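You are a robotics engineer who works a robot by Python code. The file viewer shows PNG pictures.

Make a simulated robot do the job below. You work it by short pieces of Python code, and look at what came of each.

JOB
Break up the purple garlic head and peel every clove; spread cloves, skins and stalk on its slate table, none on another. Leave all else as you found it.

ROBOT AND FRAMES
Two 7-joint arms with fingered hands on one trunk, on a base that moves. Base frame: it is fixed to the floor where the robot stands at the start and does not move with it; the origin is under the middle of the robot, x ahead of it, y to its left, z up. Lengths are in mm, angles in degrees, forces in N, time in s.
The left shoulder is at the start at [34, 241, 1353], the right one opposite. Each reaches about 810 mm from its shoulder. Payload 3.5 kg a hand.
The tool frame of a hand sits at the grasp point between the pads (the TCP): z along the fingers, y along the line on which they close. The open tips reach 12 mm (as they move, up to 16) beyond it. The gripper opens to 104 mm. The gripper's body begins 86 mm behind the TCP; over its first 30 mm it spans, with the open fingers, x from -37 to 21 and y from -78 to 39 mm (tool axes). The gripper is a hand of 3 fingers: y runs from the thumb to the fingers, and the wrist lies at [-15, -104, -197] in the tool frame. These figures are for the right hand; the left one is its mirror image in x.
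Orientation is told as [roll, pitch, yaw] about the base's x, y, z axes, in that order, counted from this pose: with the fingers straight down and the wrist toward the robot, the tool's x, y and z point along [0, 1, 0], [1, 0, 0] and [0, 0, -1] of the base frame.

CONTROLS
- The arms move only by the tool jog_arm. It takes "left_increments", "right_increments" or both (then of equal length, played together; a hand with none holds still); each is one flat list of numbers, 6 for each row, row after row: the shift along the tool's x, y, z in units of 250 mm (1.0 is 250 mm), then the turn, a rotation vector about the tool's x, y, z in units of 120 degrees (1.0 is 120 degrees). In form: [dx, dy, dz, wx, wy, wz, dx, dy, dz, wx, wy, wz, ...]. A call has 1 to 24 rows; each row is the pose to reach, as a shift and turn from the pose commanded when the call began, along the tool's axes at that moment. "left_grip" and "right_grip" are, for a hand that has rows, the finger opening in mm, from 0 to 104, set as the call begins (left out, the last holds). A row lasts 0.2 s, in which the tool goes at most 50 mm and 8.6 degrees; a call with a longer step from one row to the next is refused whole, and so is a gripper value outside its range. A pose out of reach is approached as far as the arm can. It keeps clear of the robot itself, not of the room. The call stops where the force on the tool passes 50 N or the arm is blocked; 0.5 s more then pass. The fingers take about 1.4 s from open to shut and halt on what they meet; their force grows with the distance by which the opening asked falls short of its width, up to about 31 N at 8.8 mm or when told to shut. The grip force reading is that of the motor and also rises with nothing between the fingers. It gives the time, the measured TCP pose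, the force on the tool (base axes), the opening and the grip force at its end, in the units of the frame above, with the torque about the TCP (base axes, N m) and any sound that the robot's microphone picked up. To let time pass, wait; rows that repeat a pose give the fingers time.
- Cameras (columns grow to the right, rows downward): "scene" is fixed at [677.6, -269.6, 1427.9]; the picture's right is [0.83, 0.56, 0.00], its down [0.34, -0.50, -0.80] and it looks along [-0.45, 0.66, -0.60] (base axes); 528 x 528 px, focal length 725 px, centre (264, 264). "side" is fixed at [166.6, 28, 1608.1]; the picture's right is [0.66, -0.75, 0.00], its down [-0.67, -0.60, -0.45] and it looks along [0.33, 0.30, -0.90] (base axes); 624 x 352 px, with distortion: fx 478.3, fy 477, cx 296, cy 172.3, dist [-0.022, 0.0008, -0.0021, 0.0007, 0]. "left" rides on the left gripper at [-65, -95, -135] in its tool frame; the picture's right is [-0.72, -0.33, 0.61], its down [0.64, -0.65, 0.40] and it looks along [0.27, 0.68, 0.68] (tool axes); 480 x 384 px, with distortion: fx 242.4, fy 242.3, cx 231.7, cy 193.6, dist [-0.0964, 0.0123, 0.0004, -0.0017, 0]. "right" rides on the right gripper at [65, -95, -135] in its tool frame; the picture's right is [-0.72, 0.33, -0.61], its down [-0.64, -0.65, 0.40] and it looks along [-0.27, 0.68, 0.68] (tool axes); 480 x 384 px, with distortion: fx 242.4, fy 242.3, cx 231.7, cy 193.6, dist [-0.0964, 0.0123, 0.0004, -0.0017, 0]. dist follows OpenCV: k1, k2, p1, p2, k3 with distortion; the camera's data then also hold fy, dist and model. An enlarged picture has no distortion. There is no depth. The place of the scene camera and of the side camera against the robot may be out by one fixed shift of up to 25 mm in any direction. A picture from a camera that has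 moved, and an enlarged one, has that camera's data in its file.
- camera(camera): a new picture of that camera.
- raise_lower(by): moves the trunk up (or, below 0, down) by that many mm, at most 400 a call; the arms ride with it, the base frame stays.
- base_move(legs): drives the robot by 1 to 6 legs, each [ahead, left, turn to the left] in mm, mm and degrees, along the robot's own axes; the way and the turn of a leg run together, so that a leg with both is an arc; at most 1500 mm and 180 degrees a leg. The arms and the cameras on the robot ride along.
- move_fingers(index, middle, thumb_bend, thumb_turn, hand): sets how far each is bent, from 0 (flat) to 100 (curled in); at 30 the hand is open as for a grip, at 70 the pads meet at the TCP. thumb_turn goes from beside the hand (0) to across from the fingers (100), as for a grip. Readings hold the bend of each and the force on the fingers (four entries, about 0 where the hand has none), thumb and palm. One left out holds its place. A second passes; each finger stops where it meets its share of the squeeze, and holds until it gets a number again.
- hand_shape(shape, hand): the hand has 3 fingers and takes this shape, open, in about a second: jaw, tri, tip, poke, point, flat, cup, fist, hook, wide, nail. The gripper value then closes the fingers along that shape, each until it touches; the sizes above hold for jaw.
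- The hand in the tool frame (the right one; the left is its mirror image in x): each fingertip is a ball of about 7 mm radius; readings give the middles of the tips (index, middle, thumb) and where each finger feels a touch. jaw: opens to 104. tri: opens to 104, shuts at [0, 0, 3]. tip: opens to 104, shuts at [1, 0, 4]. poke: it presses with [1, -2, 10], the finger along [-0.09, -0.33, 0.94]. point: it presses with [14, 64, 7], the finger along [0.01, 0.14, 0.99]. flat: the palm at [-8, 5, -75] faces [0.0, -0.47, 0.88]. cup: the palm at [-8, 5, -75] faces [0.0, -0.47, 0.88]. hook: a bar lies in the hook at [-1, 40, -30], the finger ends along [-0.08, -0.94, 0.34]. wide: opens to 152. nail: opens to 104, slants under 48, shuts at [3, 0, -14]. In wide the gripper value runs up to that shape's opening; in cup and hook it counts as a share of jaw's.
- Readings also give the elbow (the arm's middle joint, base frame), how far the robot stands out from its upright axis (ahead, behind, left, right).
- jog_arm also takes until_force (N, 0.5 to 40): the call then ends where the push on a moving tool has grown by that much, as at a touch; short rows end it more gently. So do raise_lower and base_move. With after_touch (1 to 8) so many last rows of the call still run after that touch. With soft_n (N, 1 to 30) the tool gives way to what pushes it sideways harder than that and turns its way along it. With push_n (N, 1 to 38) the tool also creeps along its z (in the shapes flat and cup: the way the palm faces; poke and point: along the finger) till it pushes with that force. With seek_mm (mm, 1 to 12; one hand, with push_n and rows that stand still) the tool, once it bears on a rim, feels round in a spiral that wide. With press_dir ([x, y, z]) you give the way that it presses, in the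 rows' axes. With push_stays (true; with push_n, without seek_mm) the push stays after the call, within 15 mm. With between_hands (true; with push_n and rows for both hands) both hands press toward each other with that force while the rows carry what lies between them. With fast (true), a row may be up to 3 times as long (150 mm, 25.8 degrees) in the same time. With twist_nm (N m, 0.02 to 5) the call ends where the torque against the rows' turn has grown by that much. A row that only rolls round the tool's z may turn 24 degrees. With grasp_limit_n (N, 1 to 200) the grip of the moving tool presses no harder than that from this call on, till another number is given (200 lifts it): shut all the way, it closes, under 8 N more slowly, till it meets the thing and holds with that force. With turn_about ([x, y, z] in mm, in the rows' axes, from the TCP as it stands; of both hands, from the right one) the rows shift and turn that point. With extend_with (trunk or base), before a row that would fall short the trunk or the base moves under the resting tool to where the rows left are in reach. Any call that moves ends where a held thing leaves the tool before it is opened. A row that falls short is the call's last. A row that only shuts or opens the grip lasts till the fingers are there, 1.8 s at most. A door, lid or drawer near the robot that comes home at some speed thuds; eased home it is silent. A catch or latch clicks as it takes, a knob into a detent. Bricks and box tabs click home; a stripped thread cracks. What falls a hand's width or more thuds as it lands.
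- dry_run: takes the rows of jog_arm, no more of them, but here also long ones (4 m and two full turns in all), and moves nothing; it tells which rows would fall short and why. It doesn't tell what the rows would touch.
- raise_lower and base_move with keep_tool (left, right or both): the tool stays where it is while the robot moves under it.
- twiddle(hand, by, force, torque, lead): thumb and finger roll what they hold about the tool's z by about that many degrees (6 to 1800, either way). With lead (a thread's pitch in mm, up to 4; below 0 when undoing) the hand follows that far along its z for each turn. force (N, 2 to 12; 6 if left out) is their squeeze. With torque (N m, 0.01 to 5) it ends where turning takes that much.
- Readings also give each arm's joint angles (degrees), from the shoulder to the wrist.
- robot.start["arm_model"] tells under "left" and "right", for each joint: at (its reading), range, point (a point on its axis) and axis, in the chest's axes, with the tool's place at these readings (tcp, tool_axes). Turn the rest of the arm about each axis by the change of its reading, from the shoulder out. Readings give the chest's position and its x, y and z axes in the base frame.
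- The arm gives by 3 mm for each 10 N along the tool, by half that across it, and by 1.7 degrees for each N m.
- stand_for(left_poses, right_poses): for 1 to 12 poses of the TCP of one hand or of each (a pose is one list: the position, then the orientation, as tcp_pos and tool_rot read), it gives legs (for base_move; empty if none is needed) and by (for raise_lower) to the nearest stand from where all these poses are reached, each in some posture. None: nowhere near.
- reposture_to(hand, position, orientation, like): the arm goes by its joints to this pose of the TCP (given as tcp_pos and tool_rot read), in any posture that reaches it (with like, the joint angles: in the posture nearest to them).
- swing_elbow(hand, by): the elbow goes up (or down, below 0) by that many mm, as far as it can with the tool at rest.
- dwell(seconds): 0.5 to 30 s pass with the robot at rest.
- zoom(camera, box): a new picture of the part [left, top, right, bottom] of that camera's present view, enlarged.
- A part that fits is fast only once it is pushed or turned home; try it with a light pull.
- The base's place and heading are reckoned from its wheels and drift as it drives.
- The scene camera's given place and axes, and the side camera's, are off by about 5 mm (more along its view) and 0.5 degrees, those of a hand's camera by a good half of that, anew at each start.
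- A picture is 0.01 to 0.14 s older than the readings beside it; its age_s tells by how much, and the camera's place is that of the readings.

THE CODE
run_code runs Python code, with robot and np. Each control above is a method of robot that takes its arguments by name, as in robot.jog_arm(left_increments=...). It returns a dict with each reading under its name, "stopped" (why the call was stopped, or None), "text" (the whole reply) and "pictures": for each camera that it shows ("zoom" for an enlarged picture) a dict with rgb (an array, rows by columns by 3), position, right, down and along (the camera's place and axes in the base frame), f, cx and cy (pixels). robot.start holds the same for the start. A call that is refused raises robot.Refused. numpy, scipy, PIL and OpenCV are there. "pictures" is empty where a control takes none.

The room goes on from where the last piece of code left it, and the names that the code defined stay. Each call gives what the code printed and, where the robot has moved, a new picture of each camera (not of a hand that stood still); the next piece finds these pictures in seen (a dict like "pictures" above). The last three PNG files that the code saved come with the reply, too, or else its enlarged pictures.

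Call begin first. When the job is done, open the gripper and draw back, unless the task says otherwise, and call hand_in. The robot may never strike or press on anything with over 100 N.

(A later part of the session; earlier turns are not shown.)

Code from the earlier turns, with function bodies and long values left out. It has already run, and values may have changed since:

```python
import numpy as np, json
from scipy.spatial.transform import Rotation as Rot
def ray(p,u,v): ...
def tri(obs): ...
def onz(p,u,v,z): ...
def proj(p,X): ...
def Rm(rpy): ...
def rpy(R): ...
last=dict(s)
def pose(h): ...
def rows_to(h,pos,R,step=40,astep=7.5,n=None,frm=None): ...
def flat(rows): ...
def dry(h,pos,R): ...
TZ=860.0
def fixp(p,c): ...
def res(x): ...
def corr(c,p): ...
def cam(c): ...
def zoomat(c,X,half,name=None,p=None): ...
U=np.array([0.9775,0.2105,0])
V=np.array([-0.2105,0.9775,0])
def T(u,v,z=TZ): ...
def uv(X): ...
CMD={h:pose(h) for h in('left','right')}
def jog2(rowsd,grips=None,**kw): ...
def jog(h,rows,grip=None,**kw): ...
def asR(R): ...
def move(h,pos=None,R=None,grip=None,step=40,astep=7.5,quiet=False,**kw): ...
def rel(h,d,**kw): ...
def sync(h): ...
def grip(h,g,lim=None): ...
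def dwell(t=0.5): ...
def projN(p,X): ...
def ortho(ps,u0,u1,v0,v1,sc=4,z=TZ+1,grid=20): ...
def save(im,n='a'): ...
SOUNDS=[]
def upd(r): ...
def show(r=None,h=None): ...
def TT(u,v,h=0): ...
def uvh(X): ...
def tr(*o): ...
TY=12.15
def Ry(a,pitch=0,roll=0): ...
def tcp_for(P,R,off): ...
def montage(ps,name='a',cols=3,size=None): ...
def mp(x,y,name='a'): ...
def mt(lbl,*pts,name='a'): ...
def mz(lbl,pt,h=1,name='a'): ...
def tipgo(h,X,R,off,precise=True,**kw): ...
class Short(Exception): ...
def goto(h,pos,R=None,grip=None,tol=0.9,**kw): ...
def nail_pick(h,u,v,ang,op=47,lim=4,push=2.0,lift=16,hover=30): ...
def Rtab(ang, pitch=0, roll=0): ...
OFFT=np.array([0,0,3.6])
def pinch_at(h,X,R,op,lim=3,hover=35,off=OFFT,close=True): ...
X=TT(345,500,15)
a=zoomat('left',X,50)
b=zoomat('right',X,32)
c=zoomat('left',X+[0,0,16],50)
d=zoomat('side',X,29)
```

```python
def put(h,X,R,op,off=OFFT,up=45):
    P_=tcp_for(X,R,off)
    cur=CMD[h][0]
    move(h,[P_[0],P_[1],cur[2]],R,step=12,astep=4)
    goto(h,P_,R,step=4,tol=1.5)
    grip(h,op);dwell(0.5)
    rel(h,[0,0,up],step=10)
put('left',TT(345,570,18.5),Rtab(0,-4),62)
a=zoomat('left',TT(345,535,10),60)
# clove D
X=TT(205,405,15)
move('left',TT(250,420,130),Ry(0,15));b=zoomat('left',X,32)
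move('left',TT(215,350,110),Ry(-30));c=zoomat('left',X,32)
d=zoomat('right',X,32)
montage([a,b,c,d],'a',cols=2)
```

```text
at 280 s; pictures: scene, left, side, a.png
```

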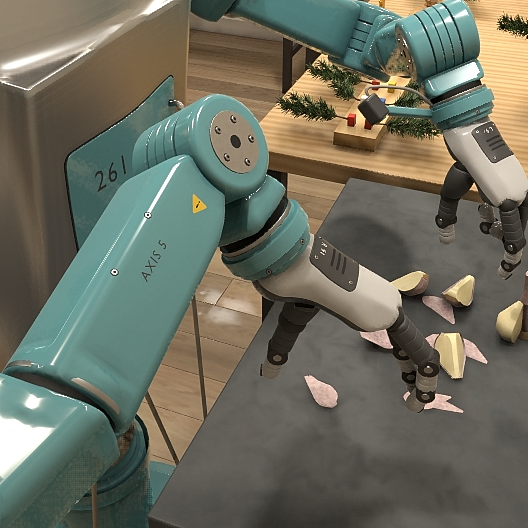

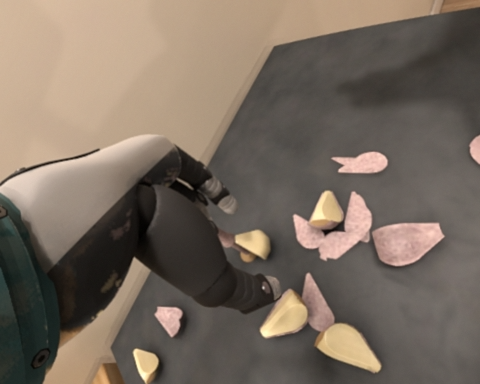

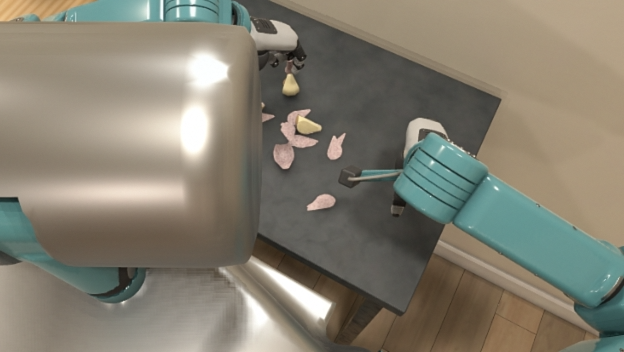

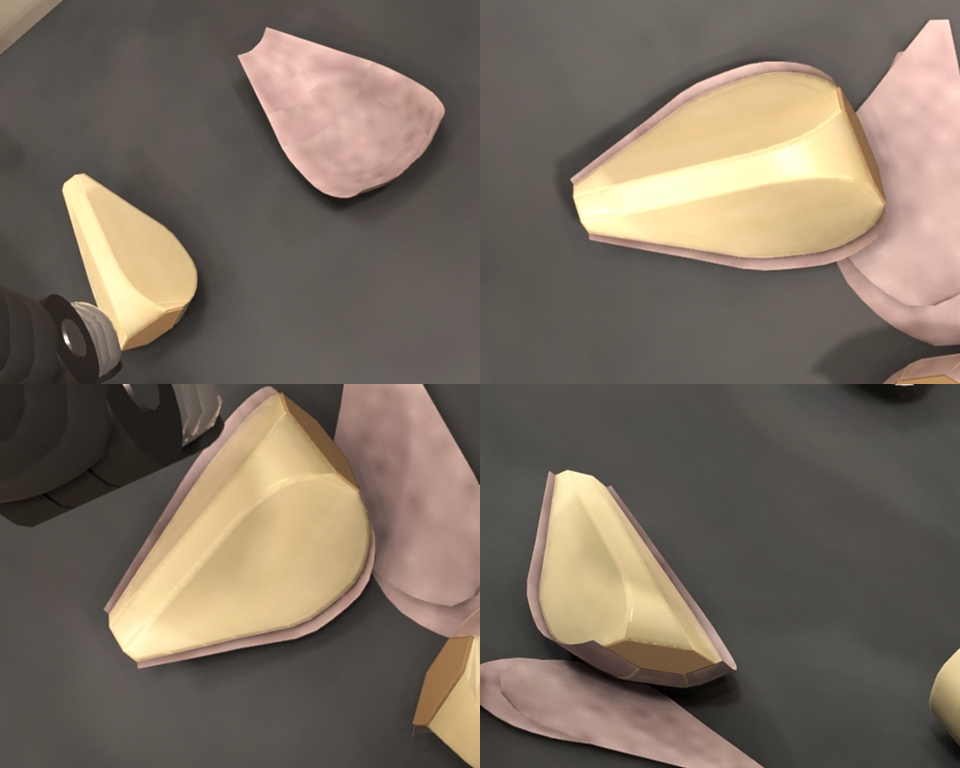

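```python
t=mt('tip',(577,208),(116,643),(580,477))
s1=mt('scar far',(838,88),(281,393),(722,664))
s2=mt('scar near',(885,205),(358,490),(604,646))
def axis_pinch(h,tip,scar,flip=None,dz=-0.4):
    c=(tip+scar)/2+[0,0,dz];d=tip-scar;L=np.linalg.norm(d)
    ang=np.degrees(np.arctan2(d@V,d@U));pit=-np.degrees(np.arcsin(d[2]/L))
    if flip: ang=(ang+360)%360-180;pit=-pit
    print('centre',uvh(c),'L',round(L,1),'ang',round(ang,1),'pitch',round(pit,1))
    return c,ang,pit,L
c_,ang,pit,L=axis_pinch('left',t,(s1+s2)/2-[0,0,0.8],flip=True)
print(dry('left',c_+[0,0,4],Rtab(ang,pit))[:300])
print(dry('right',c_+[0,0,4],Rtab(ang+180,-pit))[:300])
```

```text
tip [213.6 426.3  21.3] [0.4, 0.9, 0.6]
scar far [207.2 375.3  19.8] [1.3, 0.6, 0.7]
scar near [188.1 381.9  19.6] [0.9, 1.2, 0.6]
centre [205.63 402.46  19.69] L 50.4 ang -108.6 pitch 2.7
every row is in reach
left fingertips at the last pose, as now bent (base frame): [[494.0, 373.0, 877.0], [508.0, 412.0, 930.0], [503.0, 450.0, 882.0]]
right hand would fall short: row 9 (row 9: the arm would meet the other arm; short by 8.0 mm and 1.0 degrees; the last pose is in reach with the trunk moved by -50.0 mm; with extend_with the robot looks for a place from which the rows are in reach)
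right fingertips at the last pose, as now bent (bas
at 280 s; pictures: scene, side
```

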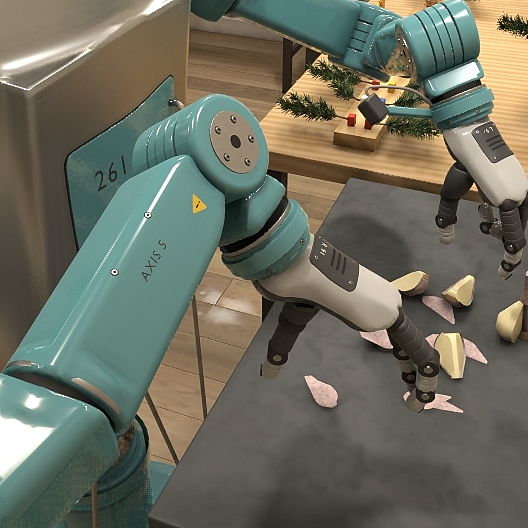

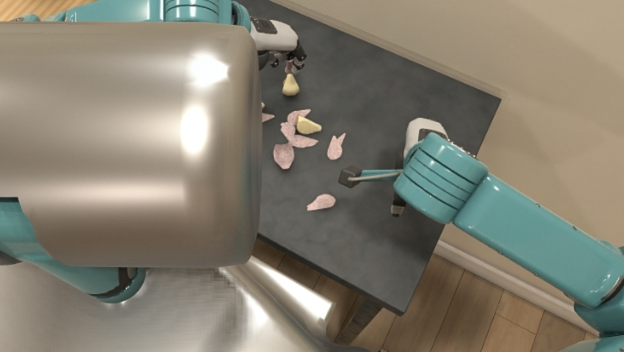

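```python
move('left',TT(200,405,125),Ry(-40))
move('left',TT(205,403,90),Rtab(ang,pit))
pinch_at('left',c_,Rtab(ang,pit),62)
X=c_;a=zoomat('left',X,50)
r=rel('left',[0,0,24],step=4);show(h='left')
c=zoomat('left',X+[0,0,16],50);d=zoomat('right',X+[0,0,10],36)
montage([a,c,d],'a',cols=4,size=352);print(uvh(last['left_elbow']))
```

```text
left uvz [206.6 403.4  22.8] rot [-0.3, 2.8, -96.3] F [-1.0, 0.0, -0.2] open 61.8 gf 0.0 ff [0.0, 0.0, 0.0, 0.0, 0.1, 0.0] tips [[0.2, 37.8, 4.2], [9.0, -5.1, -47.4], [0.5, -38.4, 3.5]]
left uvz [206.7 403.6  22.9] rot [-0.3, 2.8, -96.3] F [0.4, -0.1, -1.0] open 45.5 gf 3.0 ff [3.0, 0.0, 0.0, 0.0, 3.3, 0.1] tips [[0.2, 28.8, 4.3], [8.4, -4.4, -53.7], [0.2, -32.0, 3.0]]
left uvz [207.2 401.8  46.1] rot [-0.3, 2.8, -96.3] F [-0.8, -0.8, 0.2] open 45.5 gf 2.9 ff [3.2, 0.0, 0.1, 0.0, 3.1, 0.0] tips [[0.2, 28.8, 4.3], [8.4, -4.4, -53.7], [0.2, -32.0, 3.0]]
[ 20.14 635.95 213.4 ]
at 292 s; pictures: scene, left, side, a.png
```

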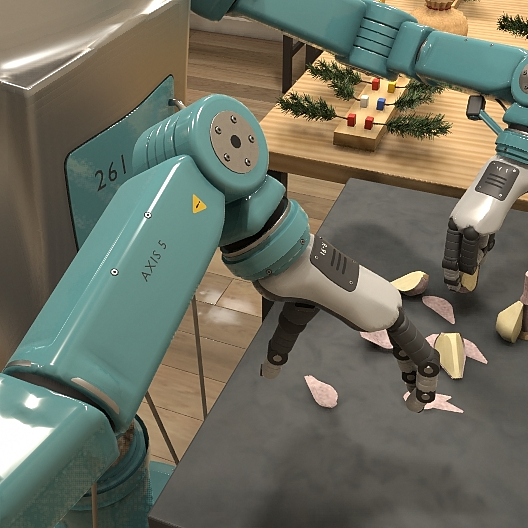

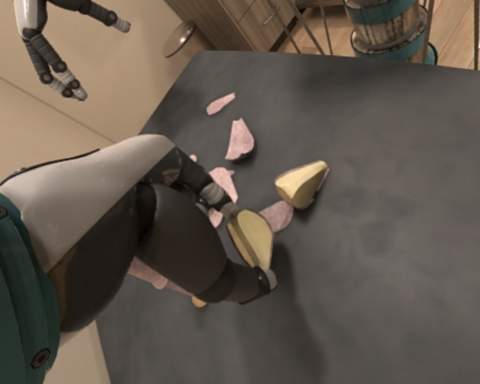

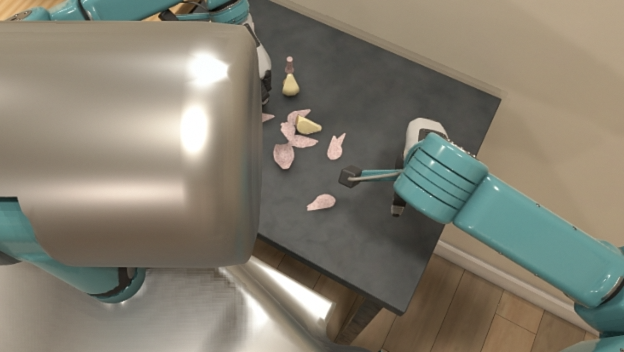

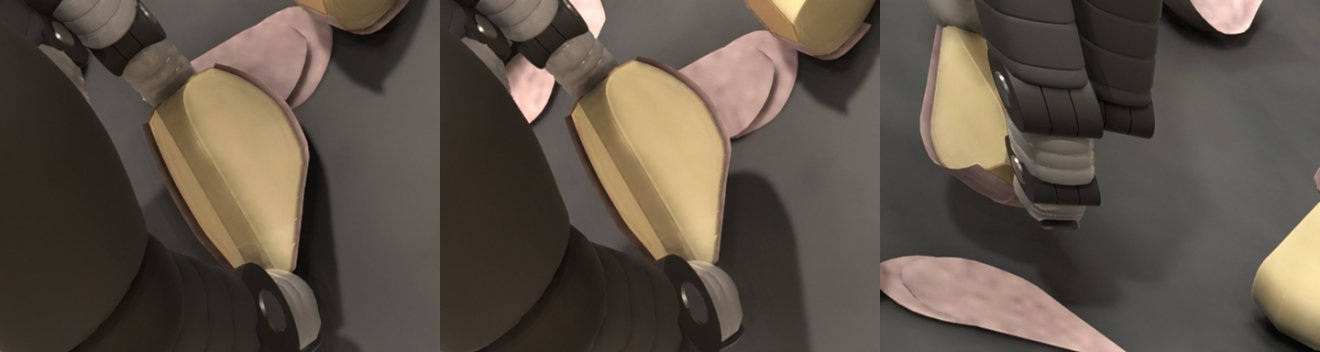

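```python
Rh=Rtab(-60,pit)
move('left',TT(255,495,46),Rh,step=12,astep=4)
goto('left',TT(255,495,26),Rh,step=5,tol=1.5)
grip('left',0,10);dwell();show(h='left')
for i in range(8):
    n=len(SOUNDS)
    r=rel('left',[0,0,-1.2],step=1.2);dwell(0.5);print(round(pose('left')[0][2]-TZ,1),last['left_wrist_force'],last['left_opening'],last['left_finger forces'])
    if len(SOUNDS)>n or r['stopped'] or last['left_wrist_force'][2]>6: break
X=TT(255,495,15);a=zoomat('left',X,50);d=zoomat('right',X+[0,0,10],32)
montage([a,d],'a',cols=4,size=352)
```

```text
left uvz [255.3 495.6  24.7] rot [0.0, 2.9, -47.9] F [0.0, 1.3, 2.4] open 42.9 gf 9.1 ff [9.1, 0.0, 0.0, 0.1, 9.4, 0.0] tips [[-0.5, 27.8, 3.8], [8.5, -3.1, -57.8], [-1.0, -30.6, 3.3]]
24.4 [-0.7, -0.2, 4.6] 43.0 [9.6, 0.0, 0.0, 0.1, 10.2, 0.0]
24.4 [0.2, -0.3, 3.6] 43.0 [9.9, 0.0, 0.1, 0.1, 9.5, 0.0]
   ** 301.6 heard: pop
24.1 [-0.8, 0.5, 8.1] 43.0 [10.0, 0.0, 0.0, 0.1, 11.4, 0.0]
at 302 s; pictures: scene, left, side, a.png
```

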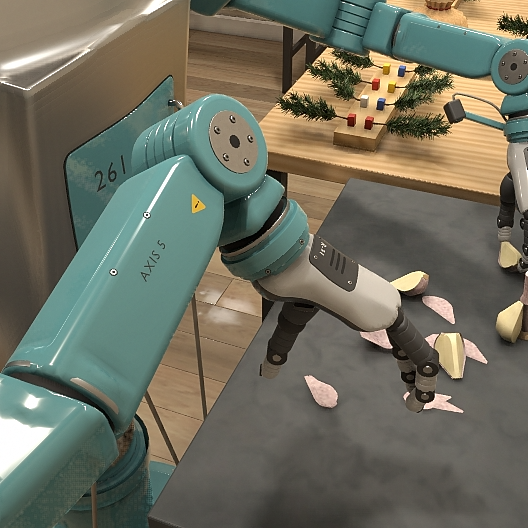

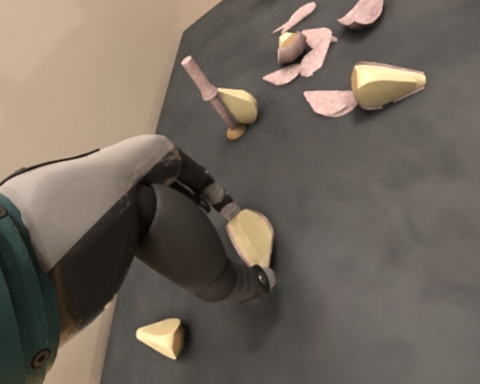

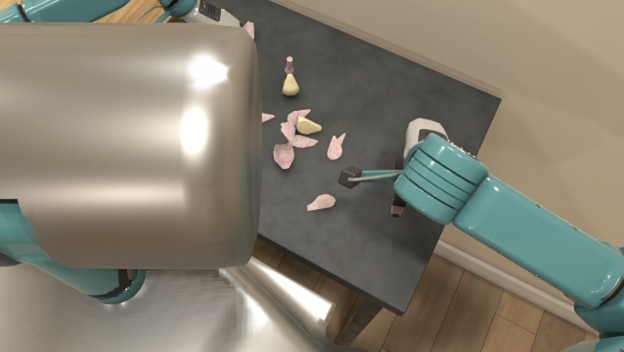

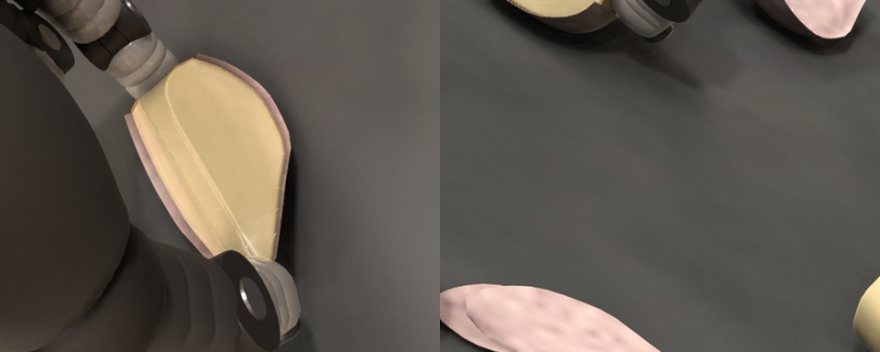

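```python
rel('left',[0,0,3.5],step=2)
grip('left',0,4);dwell()
r=rel('left',[0,0,24],step=4);show(h='left')
X=TT(255,495,25);a=zoomat('left',X,50);save(a['rgb'])
```

```text
left uvz [255.2 495.7  48. ] rot [0.0, 2.9, -47.7] F [0.3, -0.5, 0.3] open 44.7 gf 3.8 ff [4.4, 0.0, 0.1, 0.0, 4.2, 0.0] tips [[-0.4, 29.1, 4.3], [9.1, -3.1, -54.1], [0.0, -31.4, 2.4]]
at 306 s; pictures: scene, left, side, a.png
```

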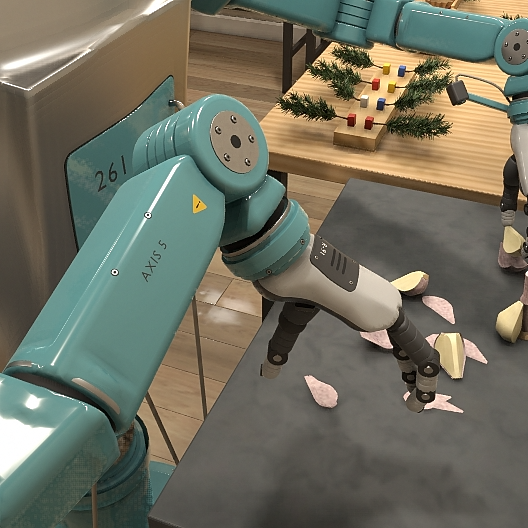

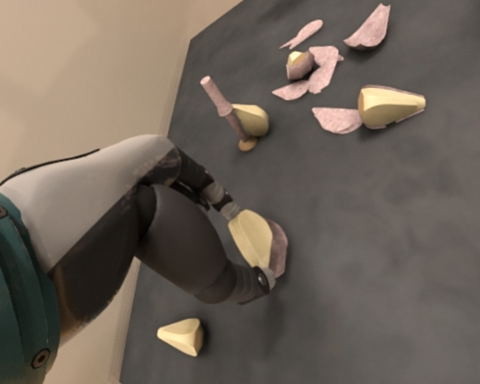

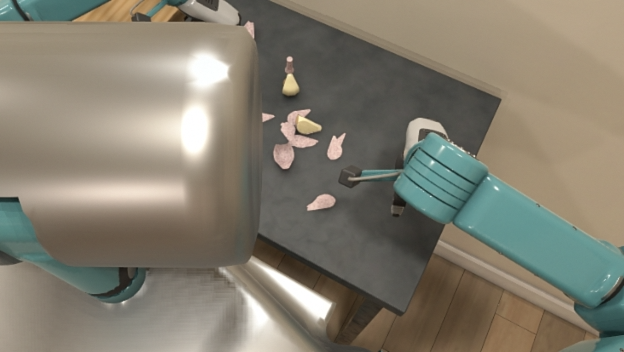

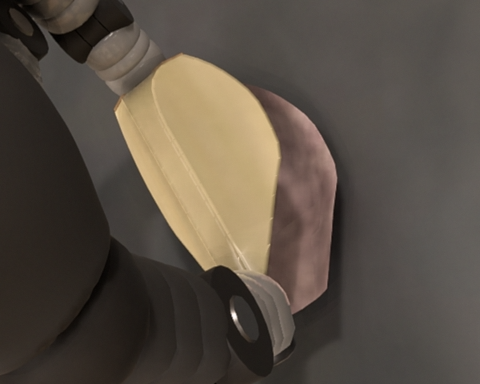

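```python
put('left',TT(258,572,19.5),Rtab(-10,pit),62)
a=zoomat('left',TT(258,535,10),60)
X=TT(142,395,12)
move('left',TT(230,440,130),Ry(0,15));b=zoomat('left',X,32)
move('left',TT(150,410,70),Ry(-70));c=zoomat('left',X,32)
d=zoomat('right',X,32)
montage([a,b,c,d,ortho(b,105,185,355,435,sc=4.8,z=TZ+11,grid=10)],'a',cols=3)
```

```text
at 319 s; pictures: scene, left, side, a.png
```

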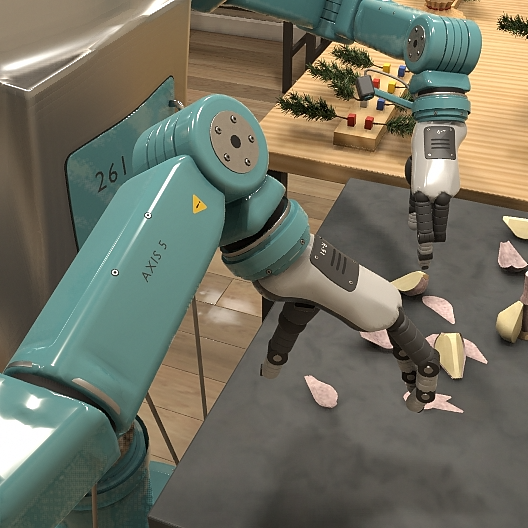

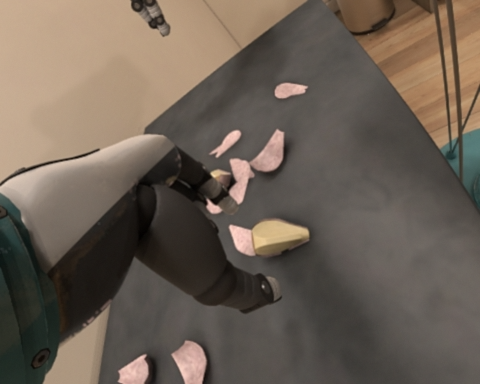

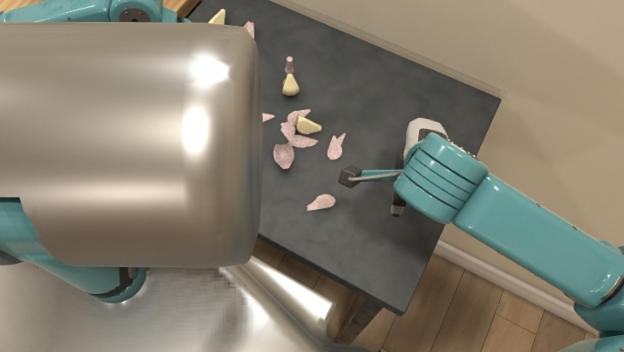

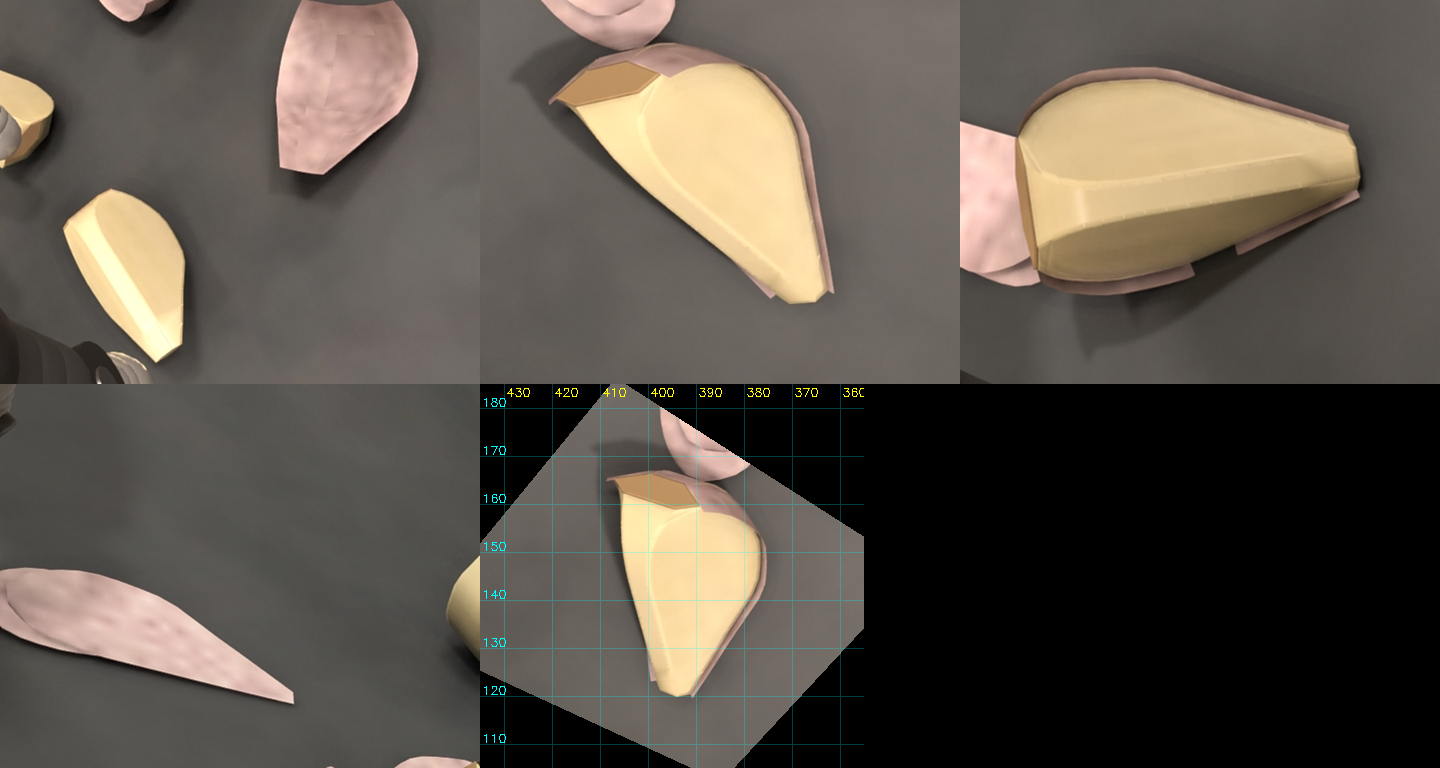

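```python
t=mt('tip',(805,301),(1358,163))
s1=mt('scar R',(661,74),(1020,138))
s2=mt('scar L',(557,99),(1037,267))
mt('rim R widest',(785,95),(1125,68));
mt('ridge',(625,150),(1085,203))
```

```text
tip [119.3 395.7   4.4] [0.2, 0.2]
scar R [160.4 387.8  32.8] [0.3, 0.3]
scar L [165.  405.   24.6] [0.3, 0.3]
rim R widest [147.7 375.1  18.9] [0.1, 0.1]
ridge [153.  400.3  29.6] [0.9, 0.9]
at 319 s; pictures: none, as the robot has not moved
```

```python
def rock(h,u,v,dirang,ang,op=9,hend=25.5):
    # straddle ridge at (u,v); dirang = table direction from the tip to the scar
    d=np.cos(np.radians(dirang))*U+np.sin(np.radians(dirang))*V;R=Rtab(ang)
    move(h,tcp_for(TT(u,v,65)-d*6,R,OFFT),R,grip=op,grasp_limit_n=10);dwell(0.8)
    goto(h,tcp_for(TT(u,v,38)-d*6,R,OFFT),R,step=10)
    r=move(h,tcp_for(TT(u,v,hend)+d*5,R,OFFT),R,step=1.5,until_force=3);show(h=h)
    rel(h,[0,0,35],step=6)
rock('left',153,398.5,0,-88)
X=TT(148,397,12)
move('left',TT(230,440,130),Ry(0,15),grip=62);b=zoomat('left',X,32)
move('left',TT(150,410,70),Ry(-70));c=zoomat('left',X,32)
d=zoomat('scene',X,44)
montage([b,c,d],'a',cols=3,size=384)
```

```text
** 325.4 heard: pop
STOP left stopped in row 11 (left hand): the force on the tool changed by as much as was asked; the commanded pose now l
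left uvz [154.9 398.5  33.7] rot [0.1, 0.0, -75.8] F [0.2, -0.4, 0.3] open 9.6 gf 0.0 ff [0.1, 0.0, 0.0, 0.0, 0.1, 0.1] tips [[-0.6, 10.8, 3.9], [8.7, -3.6, -46.8], [0.7, -12.6, 2.8]]
at 332 s; pictures: scene, left, side, a.png
```

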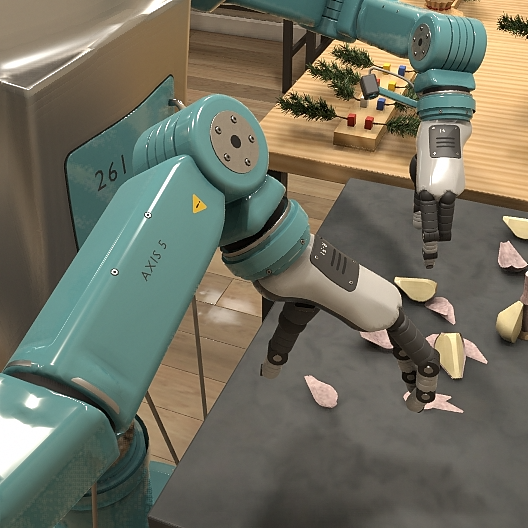

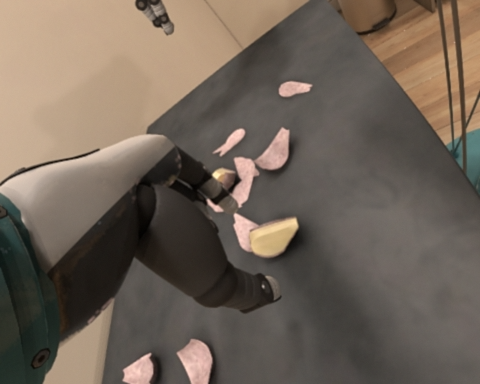

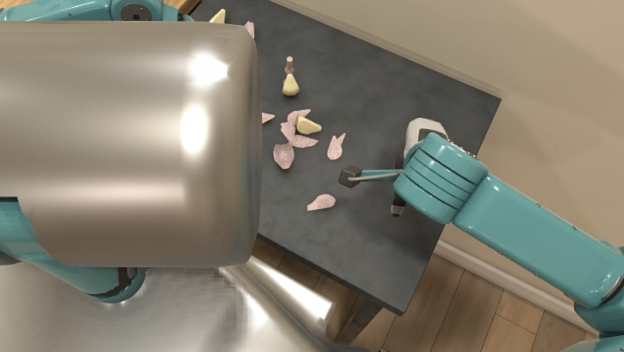

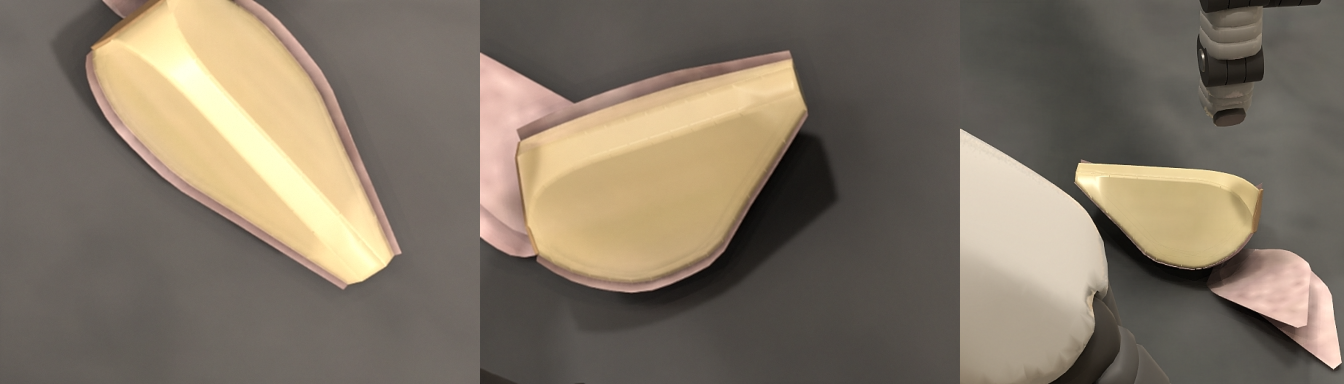

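```python
t=mt('tip',(371,274),(800,85),(1079,172))
s1=mt('scar L',(91,49),(537,254))
s3=mt('scar c',(128,22),(520,195),(1259,207))
mt('scar R',(519,141),(1255,229))
move('left',TT(235,445,150),Ry(0,15));b=zoomat('left',TT(152,395,15),32)
move('left',TT(260,440,120),Ry(-20));e=zoomat('left',TT(152,395,15),32)
montage([b,e,c,d],'a',cols=4,size=384)
```

```text
tip [128.4 388.3  20.2] [0.3, 0.2, 0.2]
scar L [178.1 400.6  18.3] [0.1, 0.1]
scar c [178.4 391.5  20.8] [0.5, 0.4, 0.3]
scar R [178.7 381.4  20.1] [0.6, 0.6]
at 336 s; pictures: scene, left, side, a.png
```

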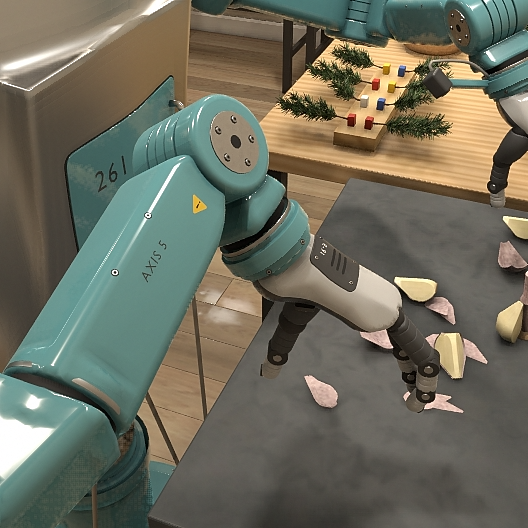

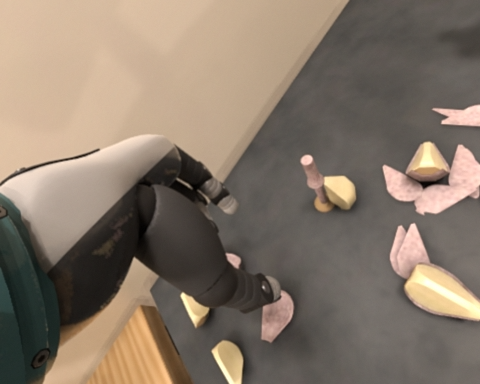

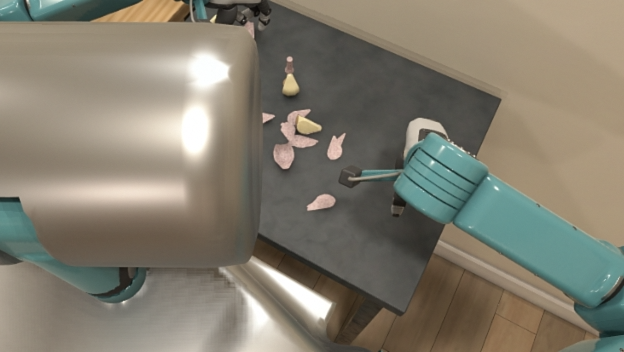

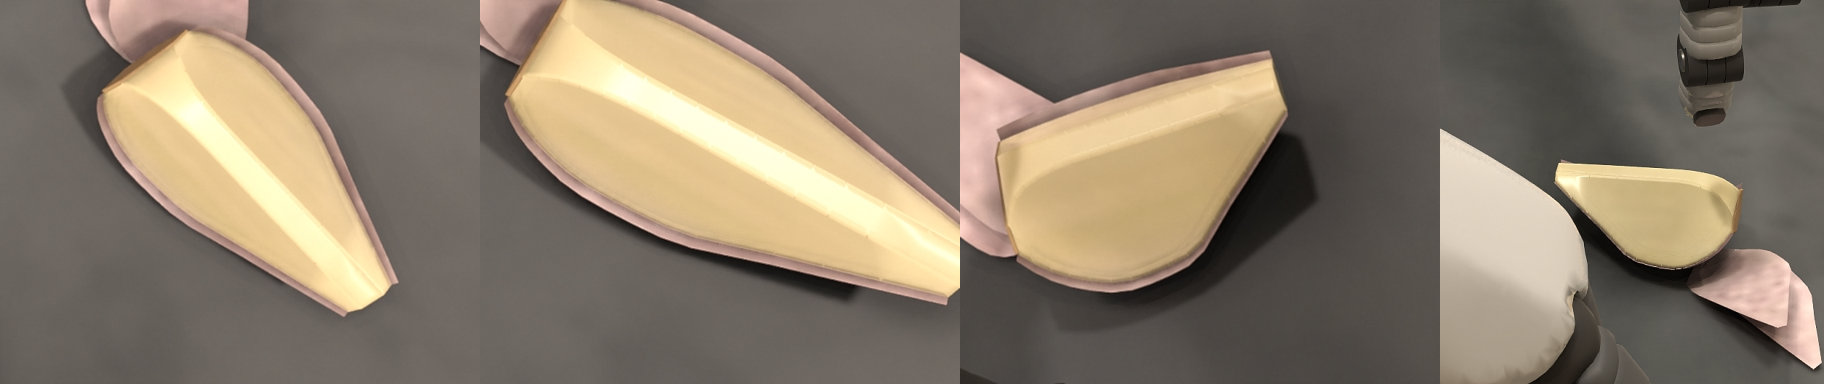

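```python
c_,ang,pit,L=axis_pinch('left',TT(128.4,388.3,20.2),TT(178.4,391,18.6),flip=True)
Rh=Rtab(ang,pit)
move('left',TT(153,390,90),Rh)
pinch_at('left',c_,Rh,62)
r=rel('left',-U*25+V*15,step=5);
r=rel('left',U*22+V*80,step=7);show(h='left')
X=pose('left')[0];a=zoomat('left',X,70)
r=rel('left',[0,0,24],step=4);show(h='left')
b=zoomat('left',X,70);d=zoomat('scene',X,60);montage([a,b,d],'a',size=384)
```

```text
centre [153.37 389.58  19.  ] L 50.1 ang 3.1 pitch 1.8
left uvz [151.7 390.3  24.4] rot [0.3, 1.9, 15.4] F [-0.8, 0.3, 0.5] open 60.8 gf 0.1 ff [0.0, 0.0, 0.0, 0.0, 0.0, 0.0] tips [[0.8, 37.4, 3.9], [8.7, -3.6, -46.8], [0.4, -39.2, 3.3]]
left uvz [151.6 390.   24.4] rot [0.3, 1.9, 15.4] F [-0.3, 0.1, 0.3] open 46.5 gf 3.4 ff [2.8, 0.1, 0.2, 0.0, 3.0, 0.1] tips [[-0.5, 30.1, 4.3], [9.6, -2.9, -52.3], [-0.3, -32.5, 3.5]]
left uvz [149.8 484.2  24. ] rot [0.3, 2.0, 15.3] F [-0.6, 0.3, -0.3] open 45.1 gf 3.8 ff [2.6, 0.1, 0.0, 0.1, 2.7, 0.0] tips [[-0.5, 30.1, 4.3], [9.2, -4.7, -52.9], [-0.3, -31.2, 3.4]]
left uvz [149.8 485.1  47.9] rot [0.3, 1.8, 15.4] F [0.2, 0.2, -0.6] open 45.1 gf 2.8 ff [2.7, 0.1, 0.0, 0.0, 2.7, 0.1] tips [[-0.5, 30.1, 4.3], [9.6, -2.6, -53.0], [-0.3, -31.2, 3.4]]
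at 351 s; pictures: scene, left, side, a.png
```

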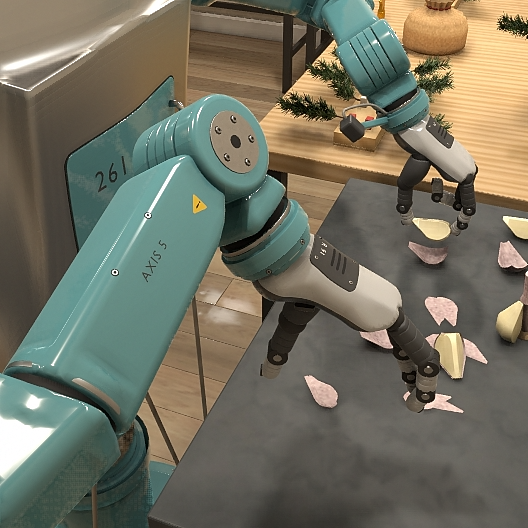

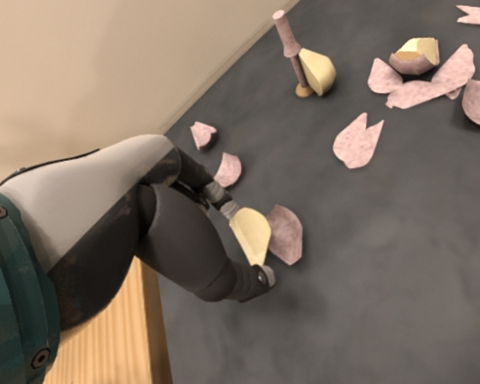

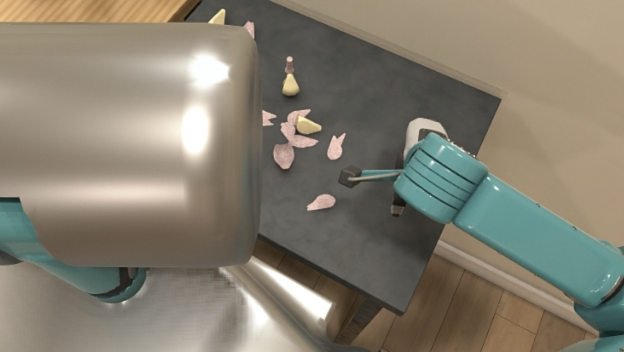

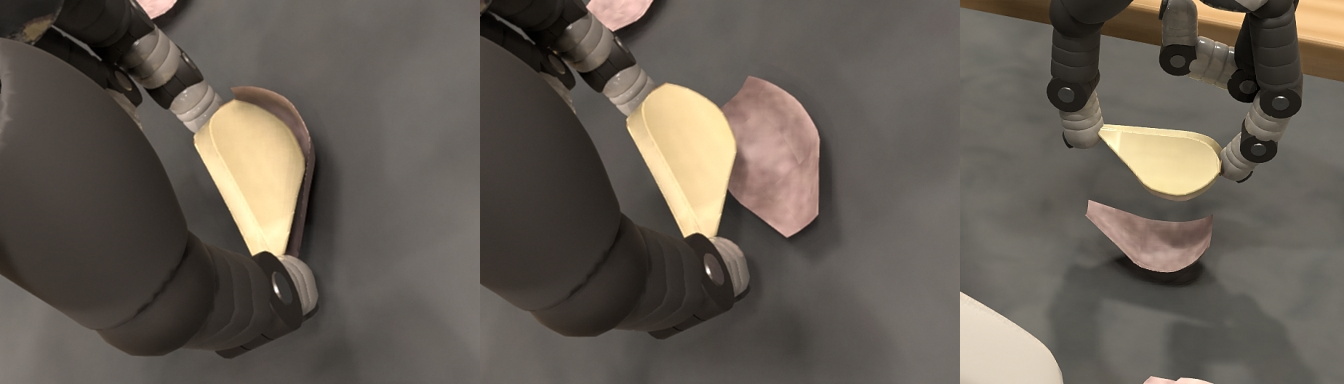

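```python
put('left',TT(160,568,19.5),Rtab(0,pit),62)
rel('left',[0,0,50])
X=TT(215,290,12)
move('left',TT(270,360,150),Ry(0,15));b=zoomat('left',X,32)
move('left',TT(215,300,115),Ry(-50));c=zoomat('left',X,32)
d=zoomat('right',X,32)
montage([b,c,d,ortho(b,175,255,250,330,sc=4.8,z=TZ+11,grid=10)],'a',cols=4)
```

```text
at 363 s; pictures: scene, left, side, a.png
```

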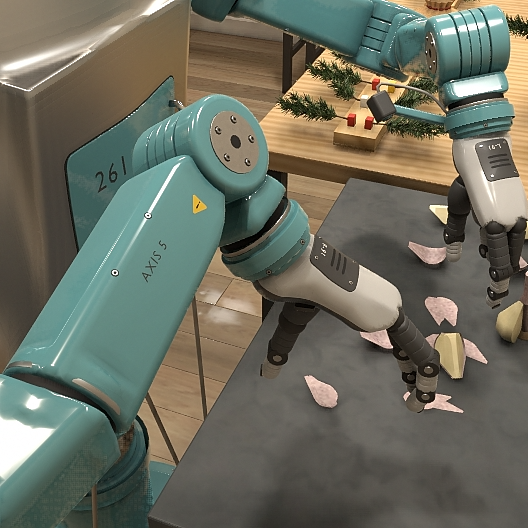

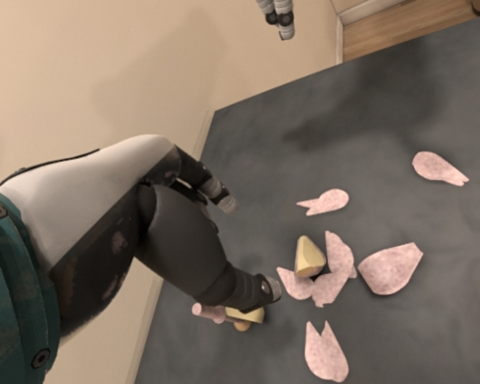

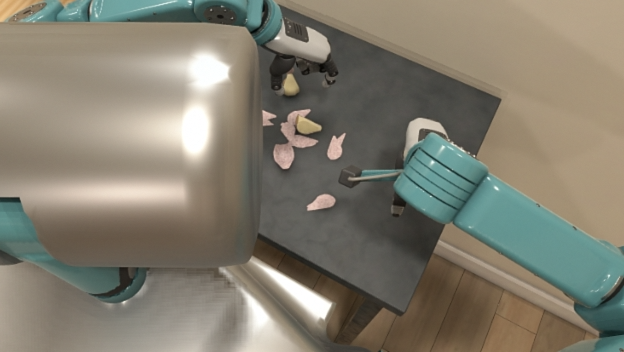

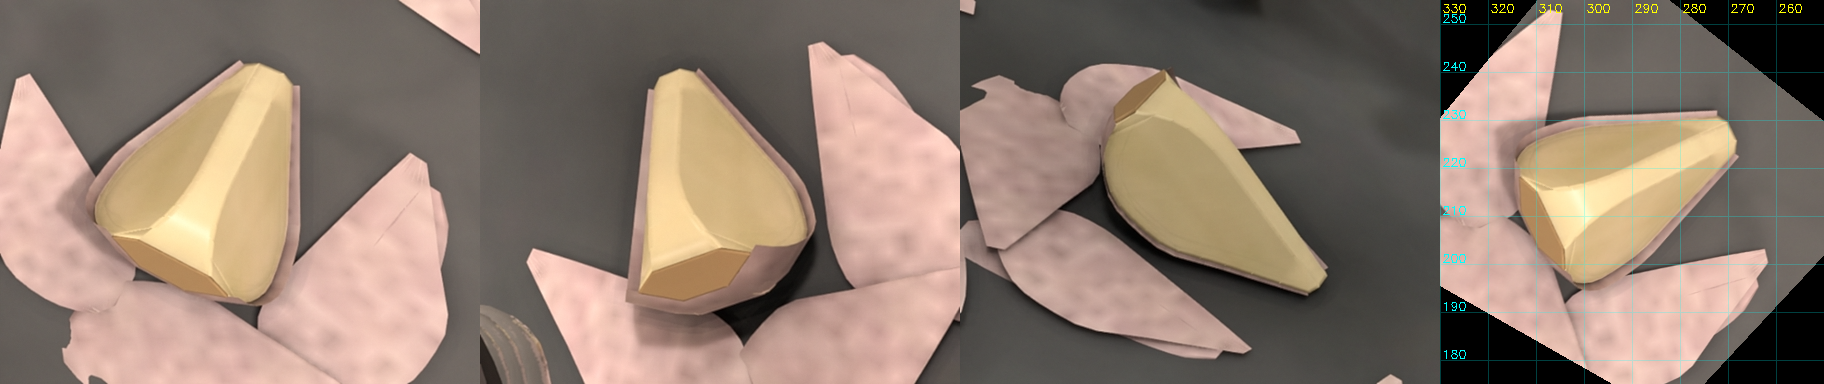

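```python
t=mt('tip',(268,67),(677,72),(1320,281))
s1=mt('scar far',(112,236),(640,290),(1166,70))
s2=mt('scar near',(226,290),(751,255),(1115,120))
rd=mt('ridge',(197,215),(672,225))
sc_=(s1+s2)/2;d=sc_-t;da=np.degrees(np.arctan2(d@V,d@U));print(da,uvh(sc_))
pk=sc_-d/np.linalg.norm(d[:2])*10;print(uvh(pk))
rock('left',*uv(pk),da,da-90)
X=TT(210,295,12)
move('left',TT(270,360,150),Ry(0,15),grip=62);b=zoomat('left',X,32)
move('left',TT(215,300,115),Ry(-50));c=zoomat('left',X,32)
d=zoomat('right',X,32)
montage([b,c,d],'a',cols=4)
```

```text
tip [228.  267.7   3.2] [0.8, 0.8, 0.1]
scar far [218.3 311.7  27.9] [1.0, 0.8, 0.5]
scar near [200.7 303.2  27.1] [0.1, 0.5, 0.4]
ridge [213.6 299.3  29.5] [0.9, 0.9]
114.96481824223257 [209.5  307.47  27.5 ]
[213.72 298.41  21.96]
left uvz [212.  303.2  29.2] rot [0.2, 0.1, 37.1] F [-0.7, -0.2, 0.7] open 7.5 gf 0.0 ff [0.4, 0.0, 0.0, 0.0, 1.1, 0.0] tips [[-1.9, 12.1, 3.8], [8.9, -4.7, -46.8], [-0.2, -13.5, 2.6]]
at 376 s; pictures: scene, side, a.png
```

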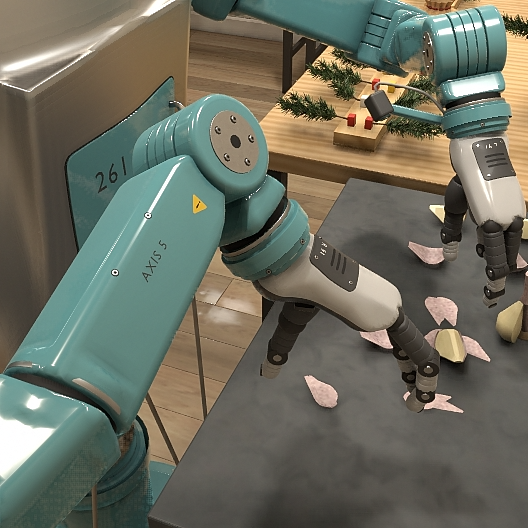

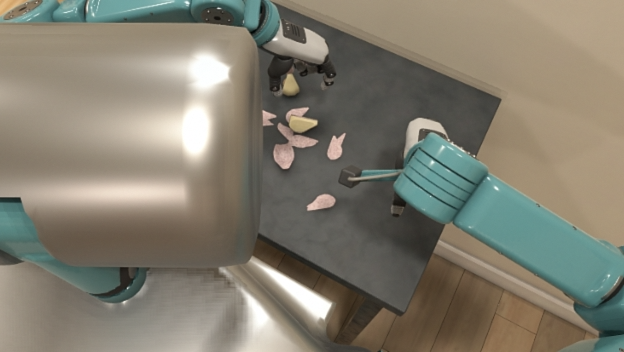

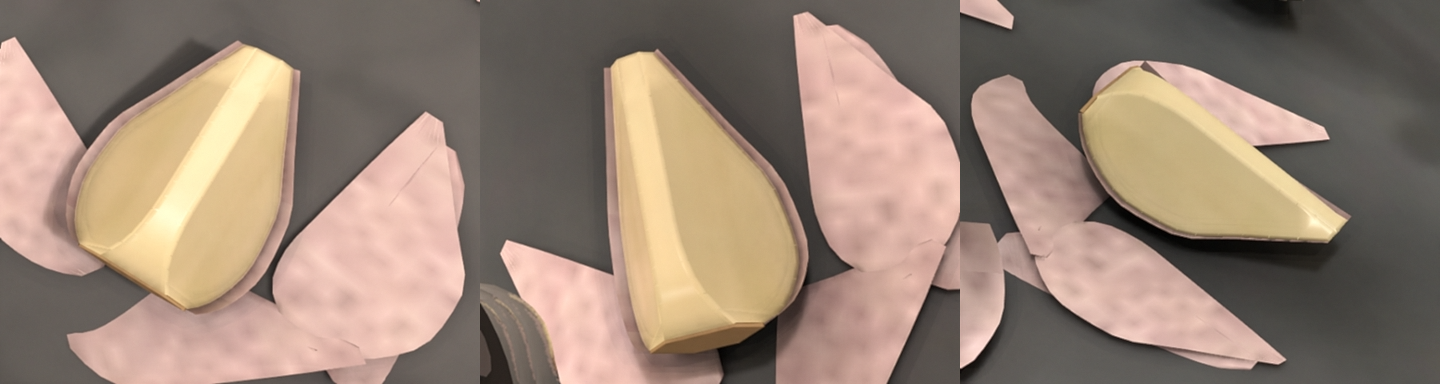

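```python
t=mt('tip',(266,56),(630,57),(1337,233))
s1=mt('scar far',(78,244),(650,351),(1140,68))
s2=mt('scar near',(187,309),(763,323),(1082,112))
c_,ang,pit,L=axis_pinch('left',t,(s1+s2)/2-[0,0,0.8])
Rh=Rtab(ang,pit)
move('left',TT(215,295,100),Rh)
pinch_at('left',c_,Rh,62)
r=rel('left',[0,0,24],step=4);show(h='left')
X=pose('left')[0];a=zoomat('left',X,70);d=zoomat('scene',X,60);montage([a,d],'a',size=384)
print(dry('left',TT(310,260,24),Rtab(-50,pit))[:100])
```

```text
tip [224.4 274.3  19.6] [0.3, 0.2, 0.4]
scar far [215.1 324.2  18.4] [0.3, 0.4, 0.2]
scar near [196.3 316.5  19.1] [0.6, 0.6, 0.2]
centre [215.06 297.32  18.35] L 49.8 ang -68.0 pitch -1.9
left uvz [215.2 295.4  21.3] rot [-0.3, -2.0, -55.6] F [0.1, 0.2, -0.4] open 64.7 gf 0.2 ff [0.1, 0.0, 0.1, 0.0, 0.0, 0.1] tips [[-1.1, 37.3, 4.2], [8.9, -4.7, -46.8], [0.1, -38.7, 2.5]]
left uvz [215.2 295.4  21.2] rot [-0.3, -1.9, -55.8] F [0.7, 0.2, -0.5] open 37.2 gf 0.0 ff [0.2, 0.1, 0.0, 0.1, 0.2, 0.0] tips [[-0.6, 22.7, 4.4], [7.6, -3.9, -52.7], [-0.2, -28.9, 3.5]]
STOP left stopped in row 3 (left hand): the held thing left the tool; the commanded pose is now the measured one
left uvz [214.  296.5  28. ] rot [-0.3, -1.8, -55.6] F [-0.5, 1.5, 2.5] open 24.9 gf 3.1 ff [0.8, 0.0, 0.0, 0.0, 2.7, 0.1] tips [[-0.4, 16.0, 4.7], [7.6, -3.9, -52.7], [0.2, -23.0, 3.0]]
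every row is in reach
left fingertips at the last pose, as now bent (base frame): [[642.0, 284.0, 87
at 386 s; pictures: scene, left, side, a.png
```

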